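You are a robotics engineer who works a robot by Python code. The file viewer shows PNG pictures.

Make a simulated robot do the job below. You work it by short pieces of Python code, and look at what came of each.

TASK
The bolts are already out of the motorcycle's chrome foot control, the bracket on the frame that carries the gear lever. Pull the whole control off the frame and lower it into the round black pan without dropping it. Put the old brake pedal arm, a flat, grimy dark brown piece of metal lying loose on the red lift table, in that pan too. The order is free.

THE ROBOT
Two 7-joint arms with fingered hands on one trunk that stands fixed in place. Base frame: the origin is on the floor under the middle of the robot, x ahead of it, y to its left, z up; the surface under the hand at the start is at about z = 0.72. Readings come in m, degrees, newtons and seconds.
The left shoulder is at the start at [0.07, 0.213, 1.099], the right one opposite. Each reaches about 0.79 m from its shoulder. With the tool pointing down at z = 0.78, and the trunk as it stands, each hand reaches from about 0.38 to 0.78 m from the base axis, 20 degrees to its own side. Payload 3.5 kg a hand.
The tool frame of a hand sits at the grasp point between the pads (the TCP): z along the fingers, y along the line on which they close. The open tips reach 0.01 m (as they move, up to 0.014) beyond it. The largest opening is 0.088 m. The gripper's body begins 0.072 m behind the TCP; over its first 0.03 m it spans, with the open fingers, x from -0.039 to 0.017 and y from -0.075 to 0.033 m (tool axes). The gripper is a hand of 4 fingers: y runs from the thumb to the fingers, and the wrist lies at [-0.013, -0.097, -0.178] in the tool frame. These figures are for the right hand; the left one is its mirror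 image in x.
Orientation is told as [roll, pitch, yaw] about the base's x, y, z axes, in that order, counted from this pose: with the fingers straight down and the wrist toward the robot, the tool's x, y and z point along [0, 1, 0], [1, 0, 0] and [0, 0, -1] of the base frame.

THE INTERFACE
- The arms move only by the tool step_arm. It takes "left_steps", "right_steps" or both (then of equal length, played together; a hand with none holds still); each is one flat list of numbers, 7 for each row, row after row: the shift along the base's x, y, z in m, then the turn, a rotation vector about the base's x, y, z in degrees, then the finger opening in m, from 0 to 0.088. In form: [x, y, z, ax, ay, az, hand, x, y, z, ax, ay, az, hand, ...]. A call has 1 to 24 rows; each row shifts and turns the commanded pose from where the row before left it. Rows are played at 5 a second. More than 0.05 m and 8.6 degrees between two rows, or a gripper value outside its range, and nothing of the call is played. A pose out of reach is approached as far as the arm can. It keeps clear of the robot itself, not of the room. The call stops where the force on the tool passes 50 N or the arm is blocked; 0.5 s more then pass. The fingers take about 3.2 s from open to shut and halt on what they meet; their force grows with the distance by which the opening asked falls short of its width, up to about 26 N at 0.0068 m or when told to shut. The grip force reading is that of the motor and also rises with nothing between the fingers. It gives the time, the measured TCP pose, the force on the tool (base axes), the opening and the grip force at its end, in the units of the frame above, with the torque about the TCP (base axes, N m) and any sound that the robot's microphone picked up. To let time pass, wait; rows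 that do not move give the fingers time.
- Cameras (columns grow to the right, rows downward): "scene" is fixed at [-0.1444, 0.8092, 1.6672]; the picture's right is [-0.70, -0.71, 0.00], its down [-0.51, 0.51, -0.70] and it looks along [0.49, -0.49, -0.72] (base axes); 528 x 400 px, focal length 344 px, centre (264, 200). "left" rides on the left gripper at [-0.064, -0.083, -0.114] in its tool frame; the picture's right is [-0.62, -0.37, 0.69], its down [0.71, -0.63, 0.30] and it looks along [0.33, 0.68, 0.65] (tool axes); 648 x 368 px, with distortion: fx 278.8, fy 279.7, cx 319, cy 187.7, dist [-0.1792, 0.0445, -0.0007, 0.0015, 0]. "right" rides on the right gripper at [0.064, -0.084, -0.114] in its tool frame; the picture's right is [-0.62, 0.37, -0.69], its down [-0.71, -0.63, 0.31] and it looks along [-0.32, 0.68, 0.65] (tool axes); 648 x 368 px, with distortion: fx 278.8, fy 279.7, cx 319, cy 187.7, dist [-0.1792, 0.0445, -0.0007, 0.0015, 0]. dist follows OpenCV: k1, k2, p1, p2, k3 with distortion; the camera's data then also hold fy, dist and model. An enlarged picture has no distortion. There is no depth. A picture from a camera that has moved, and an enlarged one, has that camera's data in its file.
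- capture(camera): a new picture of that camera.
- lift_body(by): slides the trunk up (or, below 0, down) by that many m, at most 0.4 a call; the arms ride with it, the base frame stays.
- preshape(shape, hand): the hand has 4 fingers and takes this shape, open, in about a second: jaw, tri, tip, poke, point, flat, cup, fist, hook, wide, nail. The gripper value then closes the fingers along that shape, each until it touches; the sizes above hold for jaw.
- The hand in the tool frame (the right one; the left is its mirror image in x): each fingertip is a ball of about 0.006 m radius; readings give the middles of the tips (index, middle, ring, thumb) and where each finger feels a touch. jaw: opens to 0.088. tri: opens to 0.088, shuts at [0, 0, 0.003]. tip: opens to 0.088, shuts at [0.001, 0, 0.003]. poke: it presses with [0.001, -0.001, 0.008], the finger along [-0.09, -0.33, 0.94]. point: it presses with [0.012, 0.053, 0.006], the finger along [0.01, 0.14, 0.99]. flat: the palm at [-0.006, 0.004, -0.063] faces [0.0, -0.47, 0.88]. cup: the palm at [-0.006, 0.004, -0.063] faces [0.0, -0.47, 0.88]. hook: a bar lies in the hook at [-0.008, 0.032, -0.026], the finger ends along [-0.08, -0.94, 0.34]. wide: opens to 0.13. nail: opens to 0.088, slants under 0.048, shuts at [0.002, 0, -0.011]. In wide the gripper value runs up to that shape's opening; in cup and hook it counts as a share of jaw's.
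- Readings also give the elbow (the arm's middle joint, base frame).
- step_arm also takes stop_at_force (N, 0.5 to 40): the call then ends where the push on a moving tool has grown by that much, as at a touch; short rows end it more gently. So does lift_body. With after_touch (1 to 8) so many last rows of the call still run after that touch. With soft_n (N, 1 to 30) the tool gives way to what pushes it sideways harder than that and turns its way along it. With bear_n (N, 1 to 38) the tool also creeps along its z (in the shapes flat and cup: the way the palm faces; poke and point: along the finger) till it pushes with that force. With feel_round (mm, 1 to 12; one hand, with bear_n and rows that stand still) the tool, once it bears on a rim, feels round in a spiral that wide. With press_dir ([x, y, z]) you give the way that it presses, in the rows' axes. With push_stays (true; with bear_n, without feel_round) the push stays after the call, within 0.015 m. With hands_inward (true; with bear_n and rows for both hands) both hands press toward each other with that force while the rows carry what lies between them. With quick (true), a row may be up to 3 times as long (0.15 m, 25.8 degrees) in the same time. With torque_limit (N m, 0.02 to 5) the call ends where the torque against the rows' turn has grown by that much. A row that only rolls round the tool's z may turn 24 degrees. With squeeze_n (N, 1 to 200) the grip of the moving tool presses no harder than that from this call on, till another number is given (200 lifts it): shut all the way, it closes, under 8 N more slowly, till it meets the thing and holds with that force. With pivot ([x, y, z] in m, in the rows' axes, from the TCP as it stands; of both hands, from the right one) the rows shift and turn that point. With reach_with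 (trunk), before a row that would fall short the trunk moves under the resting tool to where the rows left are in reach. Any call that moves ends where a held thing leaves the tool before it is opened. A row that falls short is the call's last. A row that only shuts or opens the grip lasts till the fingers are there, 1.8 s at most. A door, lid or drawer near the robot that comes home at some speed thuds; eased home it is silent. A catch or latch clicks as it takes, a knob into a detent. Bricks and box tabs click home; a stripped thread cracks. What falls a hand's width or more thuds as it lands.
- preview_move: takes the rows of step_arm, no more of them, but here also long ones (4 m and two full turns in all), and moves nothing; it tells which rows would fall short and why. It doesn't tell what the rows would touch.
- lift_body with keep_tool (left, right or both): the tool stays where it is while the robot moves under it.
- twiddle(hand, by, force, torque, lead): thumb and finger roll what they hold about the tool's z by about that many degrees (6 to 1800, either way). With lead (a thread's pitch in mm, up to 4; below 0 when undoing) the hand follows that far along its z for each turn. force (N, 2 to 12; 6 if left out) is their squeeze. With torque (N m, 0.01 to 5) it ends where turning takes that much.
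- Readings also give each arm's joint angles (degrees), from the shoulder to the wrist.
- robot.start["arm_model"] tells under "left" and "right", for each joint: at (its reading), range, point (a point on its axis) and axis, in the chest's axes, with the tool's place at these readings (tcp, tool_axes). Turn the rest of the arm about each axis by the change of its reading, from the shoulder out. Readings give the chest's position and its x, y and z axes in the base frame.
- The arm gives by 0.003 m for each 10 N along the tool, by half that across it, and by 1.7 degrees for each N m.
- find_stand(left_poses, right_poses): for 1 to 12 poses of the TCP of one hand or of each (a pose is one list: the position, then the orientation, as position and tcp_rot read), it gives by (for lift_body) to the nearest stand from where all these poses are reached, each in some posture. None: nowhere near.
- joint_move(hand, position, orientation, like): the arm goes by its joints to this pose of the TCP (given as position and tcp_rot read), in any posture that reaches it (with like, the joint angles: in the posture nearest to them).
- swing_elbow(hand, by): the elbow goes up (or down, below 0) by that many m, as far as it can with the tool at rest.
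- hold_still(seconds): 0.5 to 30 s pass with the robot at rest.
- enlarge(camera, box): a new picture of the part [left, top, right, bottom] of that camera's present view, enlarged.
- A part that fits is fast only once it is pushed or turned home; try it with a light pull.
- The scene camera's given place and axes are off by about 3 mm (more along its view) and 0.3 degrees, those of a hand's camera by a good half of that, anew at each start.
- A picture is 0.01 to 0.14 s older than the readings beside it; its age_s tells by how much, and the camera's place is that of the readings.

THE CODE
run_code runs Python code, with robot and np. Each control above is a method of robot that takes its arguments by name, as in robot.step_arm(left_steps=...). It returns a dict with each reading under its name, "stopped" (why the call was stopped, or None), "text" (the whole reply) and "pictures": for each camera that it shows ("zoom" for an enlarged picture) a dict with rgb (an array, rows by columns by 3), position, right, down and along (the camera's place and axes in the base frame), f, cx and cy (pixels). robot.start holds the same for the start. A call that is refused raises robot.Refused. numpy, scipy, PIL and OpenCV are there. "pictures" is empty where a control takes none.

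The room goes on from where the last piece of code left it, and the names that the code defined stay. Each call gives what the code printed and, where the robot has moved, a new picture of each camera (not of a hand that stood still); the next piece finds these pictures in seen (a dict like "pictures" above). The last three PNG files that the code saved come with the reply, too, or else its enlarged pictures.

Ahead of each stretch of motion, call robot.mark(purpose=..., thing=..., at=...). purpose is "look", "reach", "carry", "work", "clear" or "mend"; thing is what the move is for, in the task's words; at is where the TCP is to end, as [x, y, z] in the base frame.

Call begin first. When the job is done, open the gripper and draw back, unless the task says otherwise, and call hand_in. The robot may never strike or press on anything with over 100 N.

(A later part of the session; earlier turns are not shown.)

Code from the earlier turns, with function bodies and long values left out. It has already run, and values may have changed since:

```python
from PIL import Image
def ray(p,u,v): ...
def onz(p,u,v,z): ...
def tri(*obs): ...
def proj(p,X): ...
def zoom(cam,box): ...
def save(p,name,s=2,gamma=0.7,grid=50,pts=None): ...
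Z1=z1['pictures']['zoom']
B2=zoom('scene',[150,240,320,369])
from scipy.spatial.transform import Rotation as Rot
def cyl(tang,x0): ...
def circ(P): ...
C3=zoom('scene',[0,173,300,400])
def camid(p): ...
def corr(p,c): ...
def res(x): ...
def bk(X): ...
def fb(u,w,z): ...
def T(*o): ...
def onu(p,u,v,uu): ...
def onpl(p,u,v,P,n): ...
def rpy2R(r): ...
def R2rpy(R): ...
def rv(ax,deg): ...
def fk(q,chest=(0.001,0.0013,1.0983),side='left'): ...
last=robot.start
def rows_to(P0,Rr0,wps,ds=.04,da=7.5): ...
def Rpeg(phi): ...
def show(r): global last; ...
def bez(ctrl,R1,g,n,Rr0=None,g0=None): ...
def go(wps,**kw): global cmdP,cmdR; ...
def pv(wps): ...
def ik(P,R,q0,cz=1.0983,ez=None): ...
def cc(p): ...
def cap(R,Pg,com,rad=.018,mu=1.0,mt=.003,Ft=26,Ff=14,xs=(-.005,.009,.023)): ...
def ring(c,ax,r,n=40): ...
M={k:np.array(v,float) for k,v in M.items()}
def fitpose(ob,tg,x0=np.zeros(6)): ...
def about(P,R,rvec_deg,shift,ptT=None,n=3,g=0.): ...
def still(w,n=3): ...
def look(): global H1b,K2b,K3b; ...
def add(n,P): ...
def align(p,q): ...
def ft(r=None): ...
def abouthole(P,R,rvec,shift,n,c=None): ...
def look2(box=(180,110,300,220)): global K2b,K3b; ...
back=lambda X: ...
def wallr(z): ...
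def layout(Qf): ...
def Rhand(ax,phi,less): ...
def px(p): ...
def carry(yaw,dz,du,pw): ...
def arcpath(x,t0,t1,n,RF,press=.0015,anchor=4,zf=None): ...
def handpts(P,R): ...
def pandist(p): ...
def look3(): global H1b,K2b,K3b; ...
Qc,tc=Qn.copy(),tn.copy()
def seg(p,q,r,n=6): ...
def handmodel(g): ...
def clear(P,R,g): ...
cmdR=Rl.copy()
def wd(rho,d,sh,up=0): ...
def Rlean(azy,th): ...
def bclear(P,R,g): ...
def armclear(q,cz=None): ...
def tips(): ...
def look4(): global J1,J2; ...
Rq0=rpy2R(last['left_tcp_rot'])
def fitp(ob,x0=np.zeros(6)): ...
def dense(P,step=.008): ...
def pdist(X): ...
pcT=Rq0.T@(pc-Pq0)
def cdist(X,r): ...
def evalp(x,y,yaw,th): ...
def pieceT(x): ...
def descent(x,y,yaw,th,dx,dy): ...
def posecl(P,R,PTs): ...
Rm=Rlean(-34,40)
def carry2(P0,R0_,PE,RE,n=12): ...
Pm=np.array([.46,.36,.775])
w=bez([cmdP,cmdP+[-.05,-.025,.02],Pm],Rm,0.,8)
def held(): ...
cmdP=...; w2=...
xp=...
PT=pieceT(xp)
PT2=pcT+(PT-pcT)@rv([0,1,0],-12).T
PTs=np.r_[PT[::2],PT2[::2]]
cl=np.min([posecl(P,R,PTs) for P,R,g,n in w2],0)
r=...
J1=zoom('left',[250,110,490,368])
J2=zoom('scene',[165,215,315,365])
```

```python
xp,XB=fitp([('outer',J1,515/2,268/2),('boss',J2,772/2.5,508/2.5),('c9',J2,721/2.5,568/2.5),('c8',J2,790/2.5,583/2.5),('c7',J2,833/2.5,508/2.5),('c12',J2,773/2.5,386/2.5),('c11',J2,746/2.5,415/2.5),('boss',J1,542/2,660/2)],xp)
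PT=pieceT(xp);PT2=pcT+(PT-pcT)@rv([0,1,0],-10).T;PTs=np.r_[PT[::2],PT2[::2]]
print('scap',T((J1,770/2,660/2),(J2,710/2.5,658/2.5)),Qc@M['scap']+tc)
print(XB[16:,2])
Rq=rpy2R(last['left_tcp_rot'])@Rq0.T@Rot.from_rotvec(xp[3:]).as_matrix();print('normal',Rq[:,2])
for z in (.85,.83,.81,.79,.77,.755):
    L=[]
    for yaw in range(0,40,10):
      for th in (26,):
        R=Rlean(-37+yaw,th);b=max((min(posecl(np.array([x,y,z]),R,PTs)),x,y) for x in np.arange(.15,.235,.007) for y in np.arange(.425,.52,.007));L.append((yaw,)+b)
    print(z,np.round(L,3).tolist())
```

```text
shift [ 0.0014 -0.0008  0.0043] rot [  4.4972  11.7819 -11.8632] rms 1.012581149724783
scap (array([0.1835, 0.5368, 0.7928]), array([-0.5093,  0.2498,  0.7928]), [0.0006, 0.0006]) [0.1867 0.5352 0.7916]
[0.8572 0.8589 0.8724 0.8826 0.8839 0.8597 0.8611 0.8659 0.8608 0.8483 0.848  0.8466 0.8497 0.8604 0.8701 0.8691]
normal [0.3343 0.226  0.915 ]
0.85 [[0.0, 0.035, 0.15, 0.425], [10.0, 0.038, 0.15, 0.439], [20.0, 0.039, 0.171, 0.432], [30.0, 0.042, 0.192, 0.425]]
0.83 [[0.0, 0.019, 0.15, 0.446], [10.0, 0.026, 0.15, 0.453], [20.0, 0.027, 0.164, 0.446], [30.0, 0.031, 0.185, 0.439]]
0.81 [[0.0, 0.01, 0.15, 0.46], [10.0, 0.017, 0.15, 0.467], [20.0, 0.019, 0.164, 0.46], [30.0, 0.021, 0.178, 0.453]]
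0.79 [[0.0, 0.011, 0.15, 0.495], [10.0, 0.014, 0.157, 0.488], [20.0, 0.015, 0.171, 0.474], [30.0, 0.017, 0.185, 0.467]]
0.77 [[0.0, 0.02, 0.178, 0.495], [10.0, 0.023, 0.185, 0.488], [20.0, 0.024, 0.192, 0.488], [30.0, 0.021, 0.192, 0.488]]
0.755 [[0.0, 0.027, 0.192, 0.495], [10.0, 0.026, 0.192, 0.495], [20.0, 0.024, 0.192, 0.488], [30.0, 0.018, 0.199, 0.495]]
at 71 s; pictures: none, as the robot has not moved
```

```python
path=[(.192,.436,.856,20),(.182,.440,.84,25),(.176,.448,.824,27),(.174,.458,.808,27),(.177,.469,.793,26),(.184,.479,.779,24),(.190,.487,.766,22),(.193,.491,.755,21)]
w=[(np.array(p[:3]),Rlean(-37+p[3],27),0.,1) for p in path]
for P,R,g,n in w: print(np.round(posecl(P,R,PTs),3),(P+PT@R.T)[:,2].min()-.0045)
Pfin=np.array([.194,.492,.731]);Rfin=w[-1][1]
print('final',np.round(posecl(Pfin,Rfin,PTs),3),evalp(.194,.494,9,27))
t=robot.preview_move(left_steps=rows_to(cmdP,cmdR,w+[(Pfin,Rfin,0.,4)]))['text'];print(t)
if t.startswith('every') and min(min(posecl(P,R,PTs)) for P,R,g,n in w)>.011:
    r=go(w,squeeze_n=17)
    if held() and not r['stopped']:
        r=go([(Pfin,Rfin,0.,6)],stop_at_force=4)
    tips()
J1=zoom('left',[250,110,490,368]);save(J1,'j1.png',gamma=.5)
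J2=zoom('scene',[165,235,305,365]);save(J2,'j2.png',s=2.5,gamma=.55)
```

```text
[0.048 0.027 0.057 0.09 ] 0.833413358171277
[0.038 0.03  0.044 0.086] 0.817413358171277
[0.027 0.026 0.036 0.076] 0.801413358171277
[0.021 0.019 0.031 0.065] 0.7854133581712771
[0.017 0.015 0.031 0.051] 0.7704133581712771
[0.023 0.018 0.035 0.038] 0.7564133581712771
[0.026 0.025 0.039 0.03 ] 0.7434133581712771
[0.025 0.024 0.03  0.028] 0.7324133581712771
final [0.021 0.03  0.011 0.036] (np.float64(0.01329076677153615), np.float64(0.024542199020783757), np.float64(0.017146627730687376), np.float64(0.03581986364396023))
every row is in reach
left fingertips at the last pose, as now bent (base frame): [[0.201, 0.491, 0.727], [0.188, 0.478, 0.778], [0.189, 0.488, 0.79], [0.182, 0.501, 0.731]]
t 72.9 stopped None
  left_position [0.1929, 0.4914, 0.7556]
  left_tcp_rot [27.1, 0.4, -15.8]
  left_contact_force [-0.4, 0.5, -1.7]
  left_wrist_torque [0.04, 0.0, 0.03]
  left_width 0.0071
  left_grasp_force 17.2
  left_shape tip
  left_fingertips [[-0.0011, 0.0074, 0.0037], [0.0077, -0.0019, -0.0489], [0.0207, -0.0041, -0.0554], [-0.0026, -0.0154, 0.0019]]
  left_touch [[-0.001, 0.005, 0.0041], None, None, [-0.0007, -0.0121, 0.0035]]
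  left_joint angles [145.1, 93.6, -63.1, 106.0, -55.9, 21.1, -136.6]
  left_elbow [0.056, 0.5063, 1.1837]
  chest [0.0016, 0.0027, 1.2292] bk [-0.4839  0.2111  0.7556]
  cmd [0.193 0.491 0.755] [ 27.   0. -16.]
["left joints allow a turn about the tool's z of: [70.0, -80.0]"]
t 74.8 stopped stopped in row 6 (left hand): the force on the tool changed by as much as was asked; the commanded pose now lies on the row's line, as far along as the tool got
  left_position [0.195, 0.4937, 0.7355]
  left_tcp_rot [27.0, 0.1, -16.0]
  left_contact_force [-1.1, 0.1, -1.5]
  left_wrist_torque [0.08, -0.02, 0.03]
  left_width 0.0068
  left_grasp_force 16.9
  left_shape tip
  left_fingertips [[-0.0011, 0.0074, 0.0037], [0.0077, -0.0019, -0.0489], [0.0207, -0.0041, -0.0554], [-0.0002, -0.015, 0.0017]]
  left_touch [[-0.0012, 0.0059, 0.004], None, None, [-0.0009, -0.0107, 0.0018]]
  left_joint angles [146.5, 97.8, -61.7, 101.2, -52.9, 19.3, -136.5]
  left_elbow [0.046, 0.5056, 1.1656]
  chest [0.0019, 0.0029, 1.2292] bk [-0.487   0.2112  0.7355]
  cmd [0.195  0.4937 0.7355] [ 27.    0.1 -16. ]
["left joints allow a turn about the tool's z of: [70.0, -90.0]", "stopped in row 6 (left hand): the force on the tool changed by as much as was asked; the commanded pose now lies on the row's line, as far along as the tool got"]
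index [0.2023 0.4923 0.7317] thumb [0.1807 0.4984 0.7339]
at 75 s; pictures: scene, left, j1.png, j2.png
```

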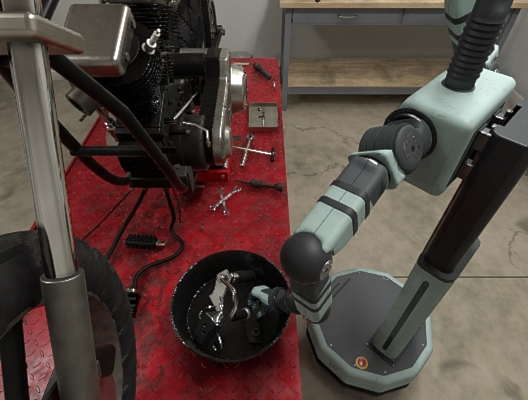

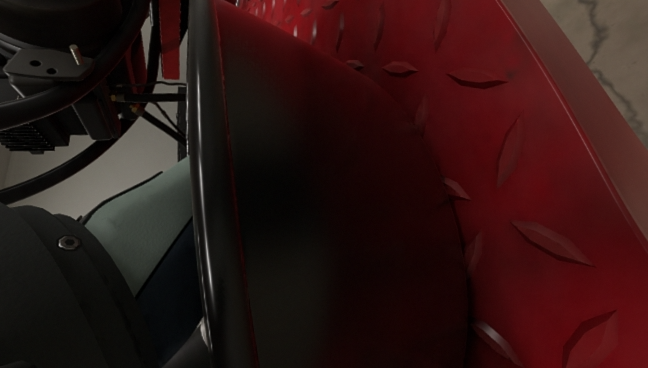

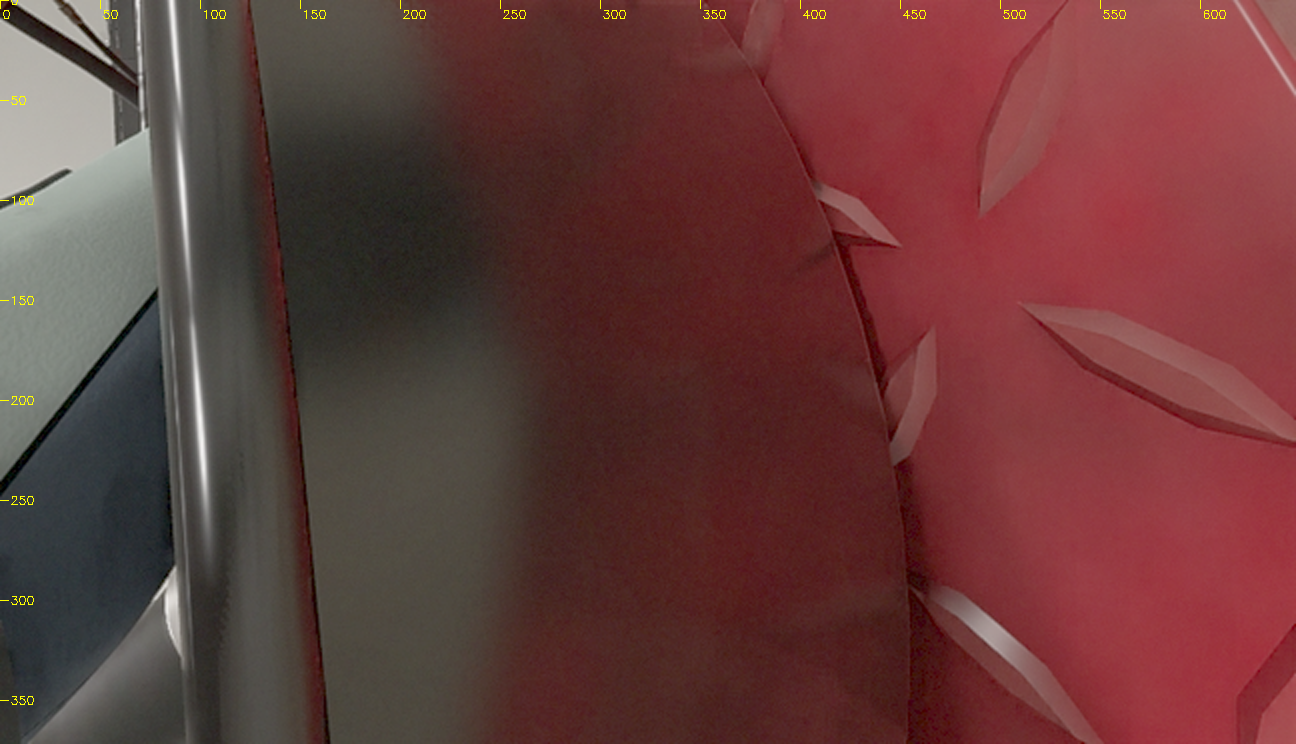

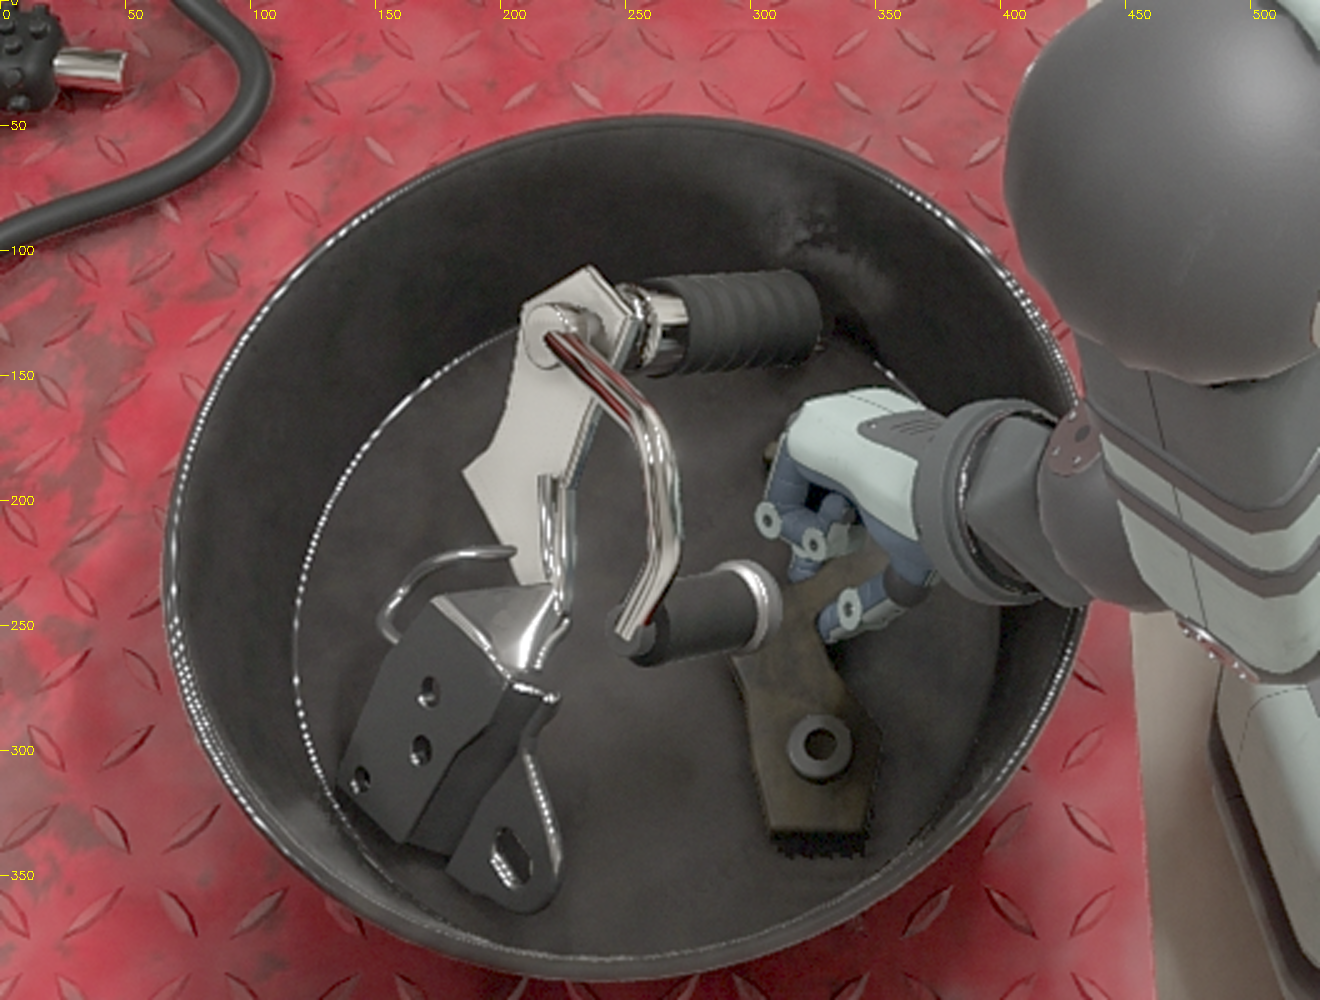

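```python
Pend=np.array([.19,.44,.92])
w=bez([cmdP,cmdP+[-.004,-.012,.06],Pend+[-.005,.01,-.06],Pend],Rlean(-12,24),.034,9)
hp,hr=handmodel(.036)
keep=np.ones(len(hp),bool);keep[13:18]=False;keep[22:27]=False;hp=np.r_[hp[keep],[[.009,.012,-.025],[.023,.012,-.028]]];hr=np.r_[hr[keep],.009,.009]
cl=np.array([posecl(P,R,PTs)[2:] for P,R,g,n in w]);print(cl.T)
t=robot.preview_move(left_steps=rows_to(cmdP,cmdR,w))['text'];print(t)
if not t.startswith('every'):
    Pend=np.array([.185,.45,.895]);w=bez([cmdP,cmdP+[-.004,-.012,.06],Pend+[-.003,.01,-.05],Pend],Rlean(-16,25),.034,8)
    cl=np.array([posecl(P,R,PTs)[2:] for P,R,g,n in w]);print(cl.T)
    t=robot.preview_move(left_steps=rows_to(cmdP,cmdR,w))['text'];print(t)
if t.startswith('every') and cl.min()>.01:
    robot.mark(purpose='clear',thing='old brake pedal arm',at=[float(v) for v in Pend])
    r=go([(cmdP,cmdR,.034,1)]+w,squeeze_n=200)
J1=zoom('left',[250,110,560,368]);save(J1,'j1.png',gamma=.5)
J2=zoom('scene',[165,235,305,365]);save(J2,'j2.png',s=2.5,gamma=.55)
```

```text
[[0.0246 0.0409 0.0447 0.0525 0.06   0.0715 0.0871 0.1023 0.114 ]
 [0.0294 0.0317 0.0389 0.0481 0.0627 0.0756 0.0906 0.1    0.1065]]
left hand would fall short: row 9 (row 9: joint 4 at its end (1 is at the shoulder); short by 0.004 m and 0.0 degrees; the last pose is in reach with the trunk moved by -0.3 m; with reach_with the robot looks for a place from which the rows are in reach)
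left fingertips at the last pose, as now bent (base frame): [[0.197, 0.438, 0.915], [0.185, 0.426, 0.967], [0.185, 0.437, 0.978], [0.175, 0.443, 0.917]]
[[0.0259 0.0422 0.0459 0.0537 0.0612 0.0715 0.0837 0.0937]
 [0.0293 0.0326 0.0385 0.0486 0.0628 0.0737 0.0849 0.092 ]]
every row is in reach
left fingertips at the last pose, as now bent (base frame): [[0.192, 0.448, 0.89], [0.178, 0.436, 0.942], [0.179, 0.446, 0.953], [0.17, 0.454, 0.892]]
t 78.1 stopped None
  left_position [0.1836, 0.4495, 0.8954]
  left_tcp_rot [24.8, -0.1, -16.0]
  left_contact_force [0.6, -0.5, -0.2]
  left_wrist_torque [-0.01, 0.03, -0.01]
  left_width 0.0341
  left_grasp_force 0.0
  left_shape tip
  left_fingertips [[0.0002, 0.0233, 0.0045], [0.0061, -0.0027, -0.04], [0.0211, -0.0059, -0.0464], [0.0001, -0.0225, 0.0021]]
  left_joint angles [146.0, 69.0, -83.3, 138.1, -77.8, 19.0, -144.4]
  left_elbow [0.1189, 0.4986, 1.2904]
  chest [0.0022, 0.0019, 1.2282] bk [-0.4477  0.188   0.8954]
  cmd [0.185 0.45  0.895] [ 25.   0. -16.]
["left joints allow a turn about the tool's z of: [130.0, -10.0]"]
at 78 s; pictures: scene, left, j1.png, j2.png
```

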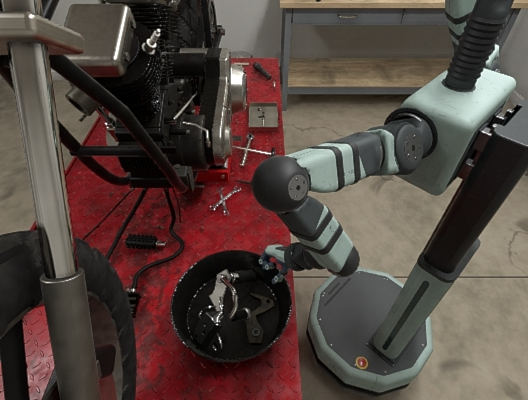

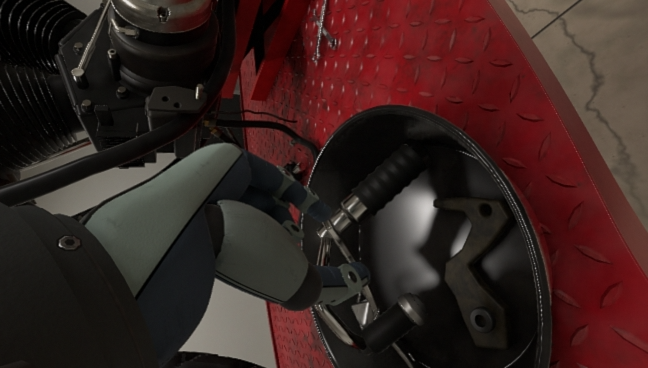

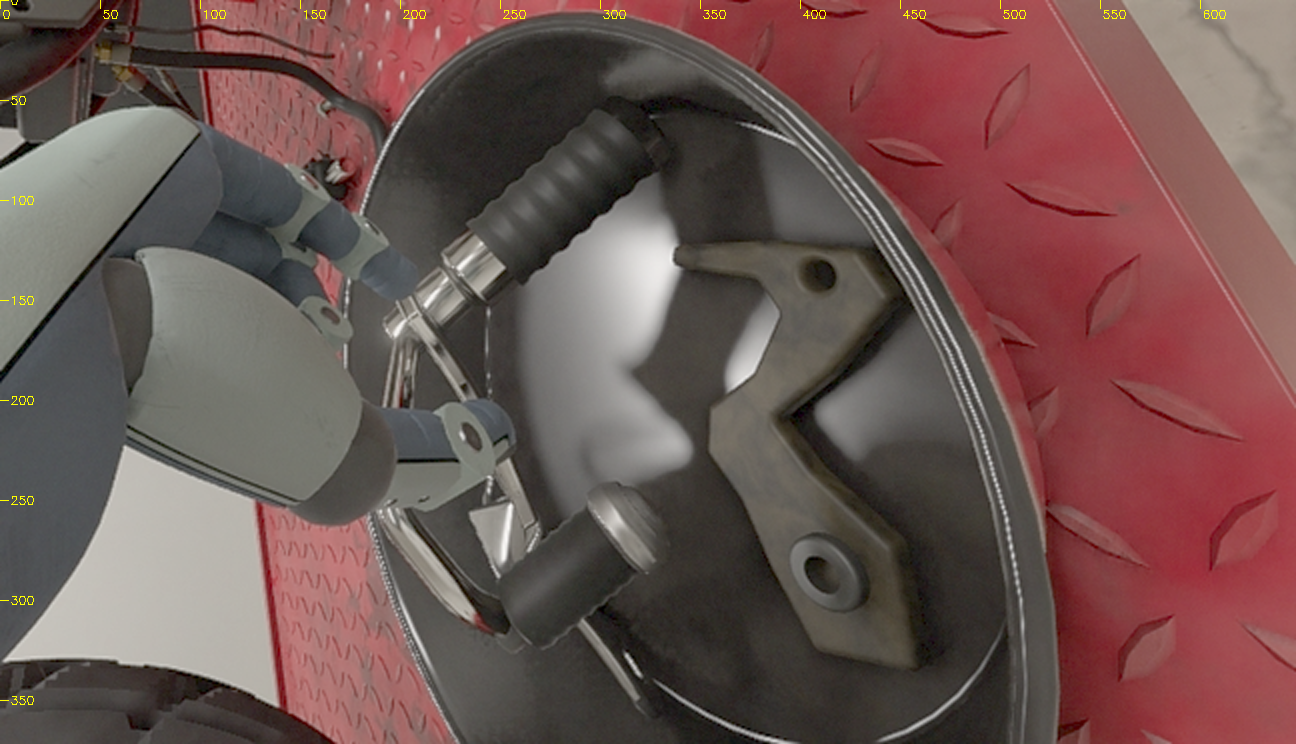

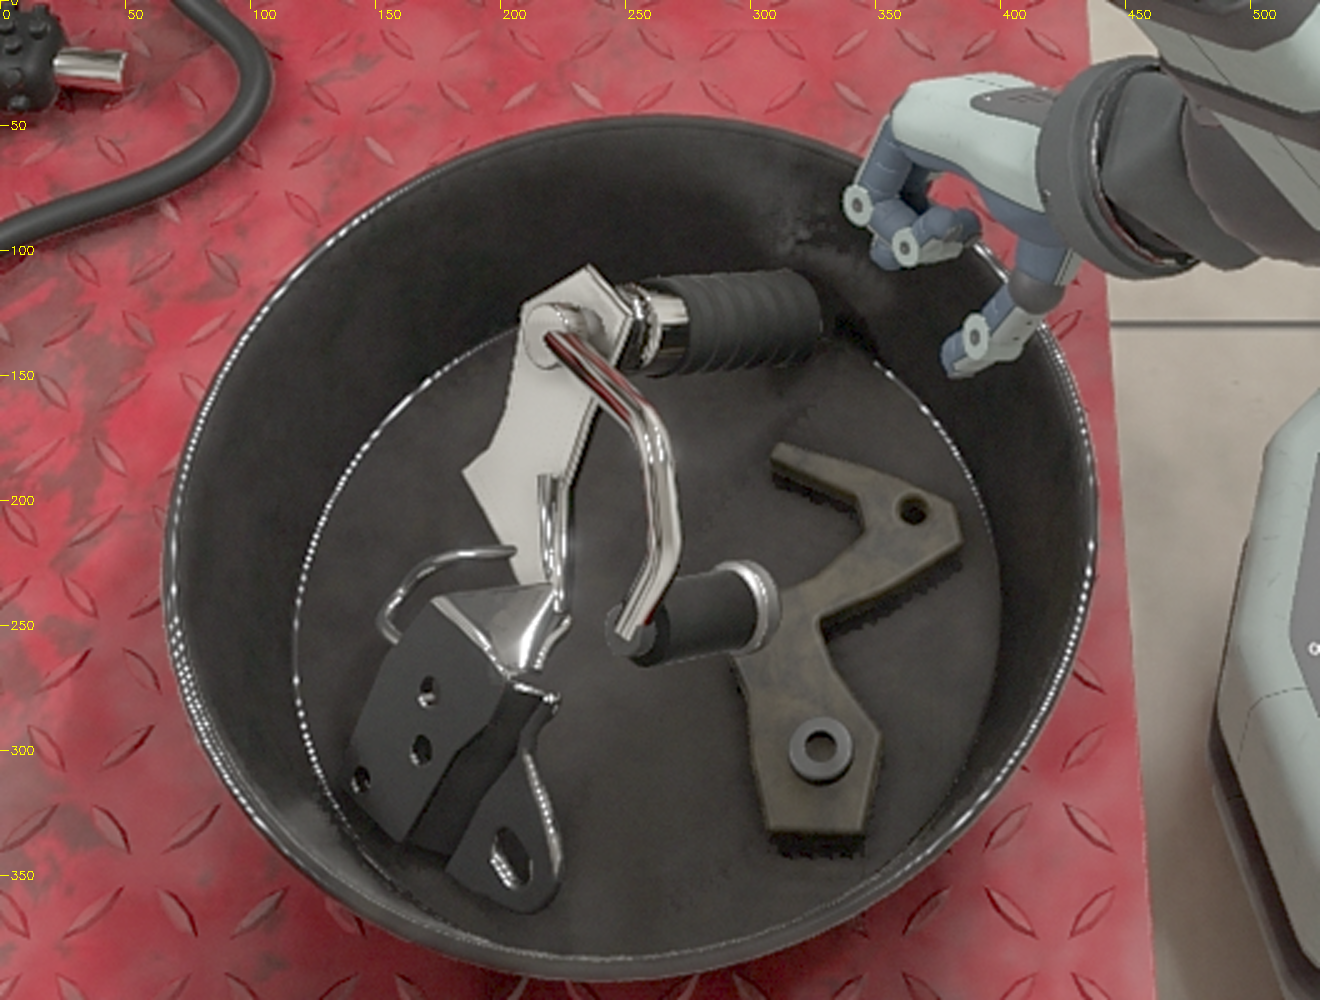

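```python
for Pend in ([.125,.45,.915],[.13,.455,.905],[.135,.455,.895]):
    w=bez([cmdP,np.array(Pend)],cmdR,.088,5)
    t=robot.preview_move(left_steps=rows_to(cmdP,cmdR,w))['text'];print(t)
    if t.startswith('every'):
        robot.mark(purpose='clear',thing='old brake pedal arm',at=Pend);r=go(w);break
Z9=zoom('scene',[160,110,300,250]);B9=zoom('scene',[150,240,320,369]);C9=zoom('scene',[0,173,300,400])
im=np.vstack([np.hstack([Z1['rgb'],B2['rgb'],C3['rgb']]),np.hstack([Z9['rgb'],B9['rgb'],C9['rgb']])])
Image.fromarray((255*(im/255.)**.7).astype(np.uint8)).save('cmp.png')
```

```text
every row is in reach
left fingertips at the last pose, as now bent (base frame): [[0.147, 0.444, 0.911], [0.119, 0.44, 0.953], [0.118, 0.45, 0.966], [0.102, 0.456, 0.912]]
t 79.6 stopped None
  left_position [0.1239, 0.4493, 0.9141]
  left_tcp_rot [24.7, -0.2, -16.1]
  left_contact_force [0.0, 0.1, -0.3]
  left_wrist_torque [-0.04, -0.01, -0.06]
  left_width 0.0772
  left_grasp_force 0.0
  left_shape tip
  left_fingertips [[-0.0013, 0.0493, 0.0019], [0.0061, -0.0027, -0.04], [0.0211, -0.0059, -0.0464], [-0.0002, -0.0498, 0.001]]
  left_joint angles [164.4, 71.7, -113.8, 139.2, -83.8, 6.1, -151.2]
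  left_elbow [0.0768, 0.4987, 1.2997]
  chest [0.0013, 0.0029, 1.2289] bk [-0.4053  0.2301  0.9141]
  cmd [0.125 0.45  0.915] [ 25.   0. -16.]
["left joints allow a turn about the tool's z of: [80.0, 0.0]"]
at 80 s; pictures: scene, left, cmp.png
```

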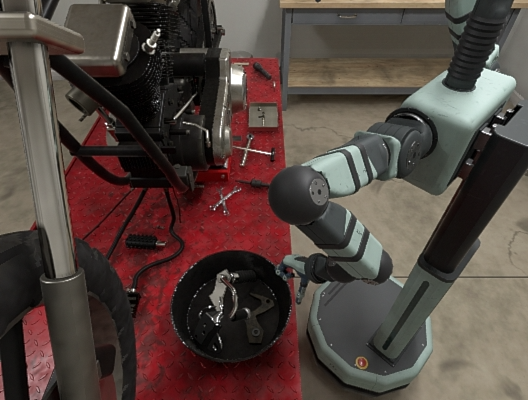

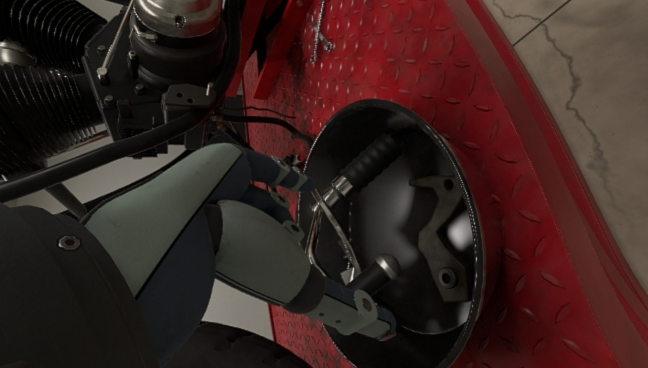

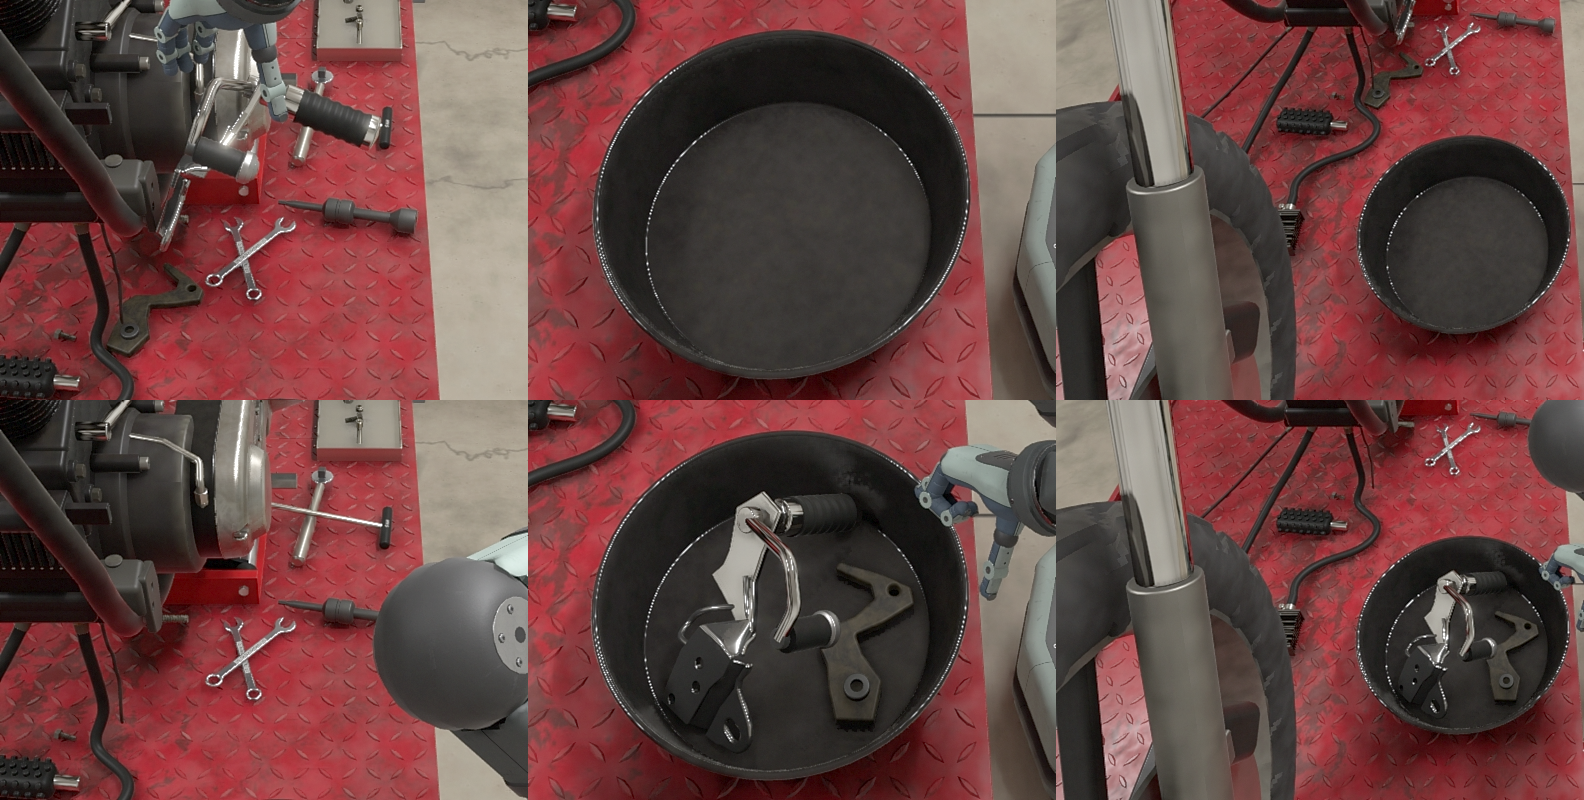

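Request:
hand_in()

```text
Handed in.
```

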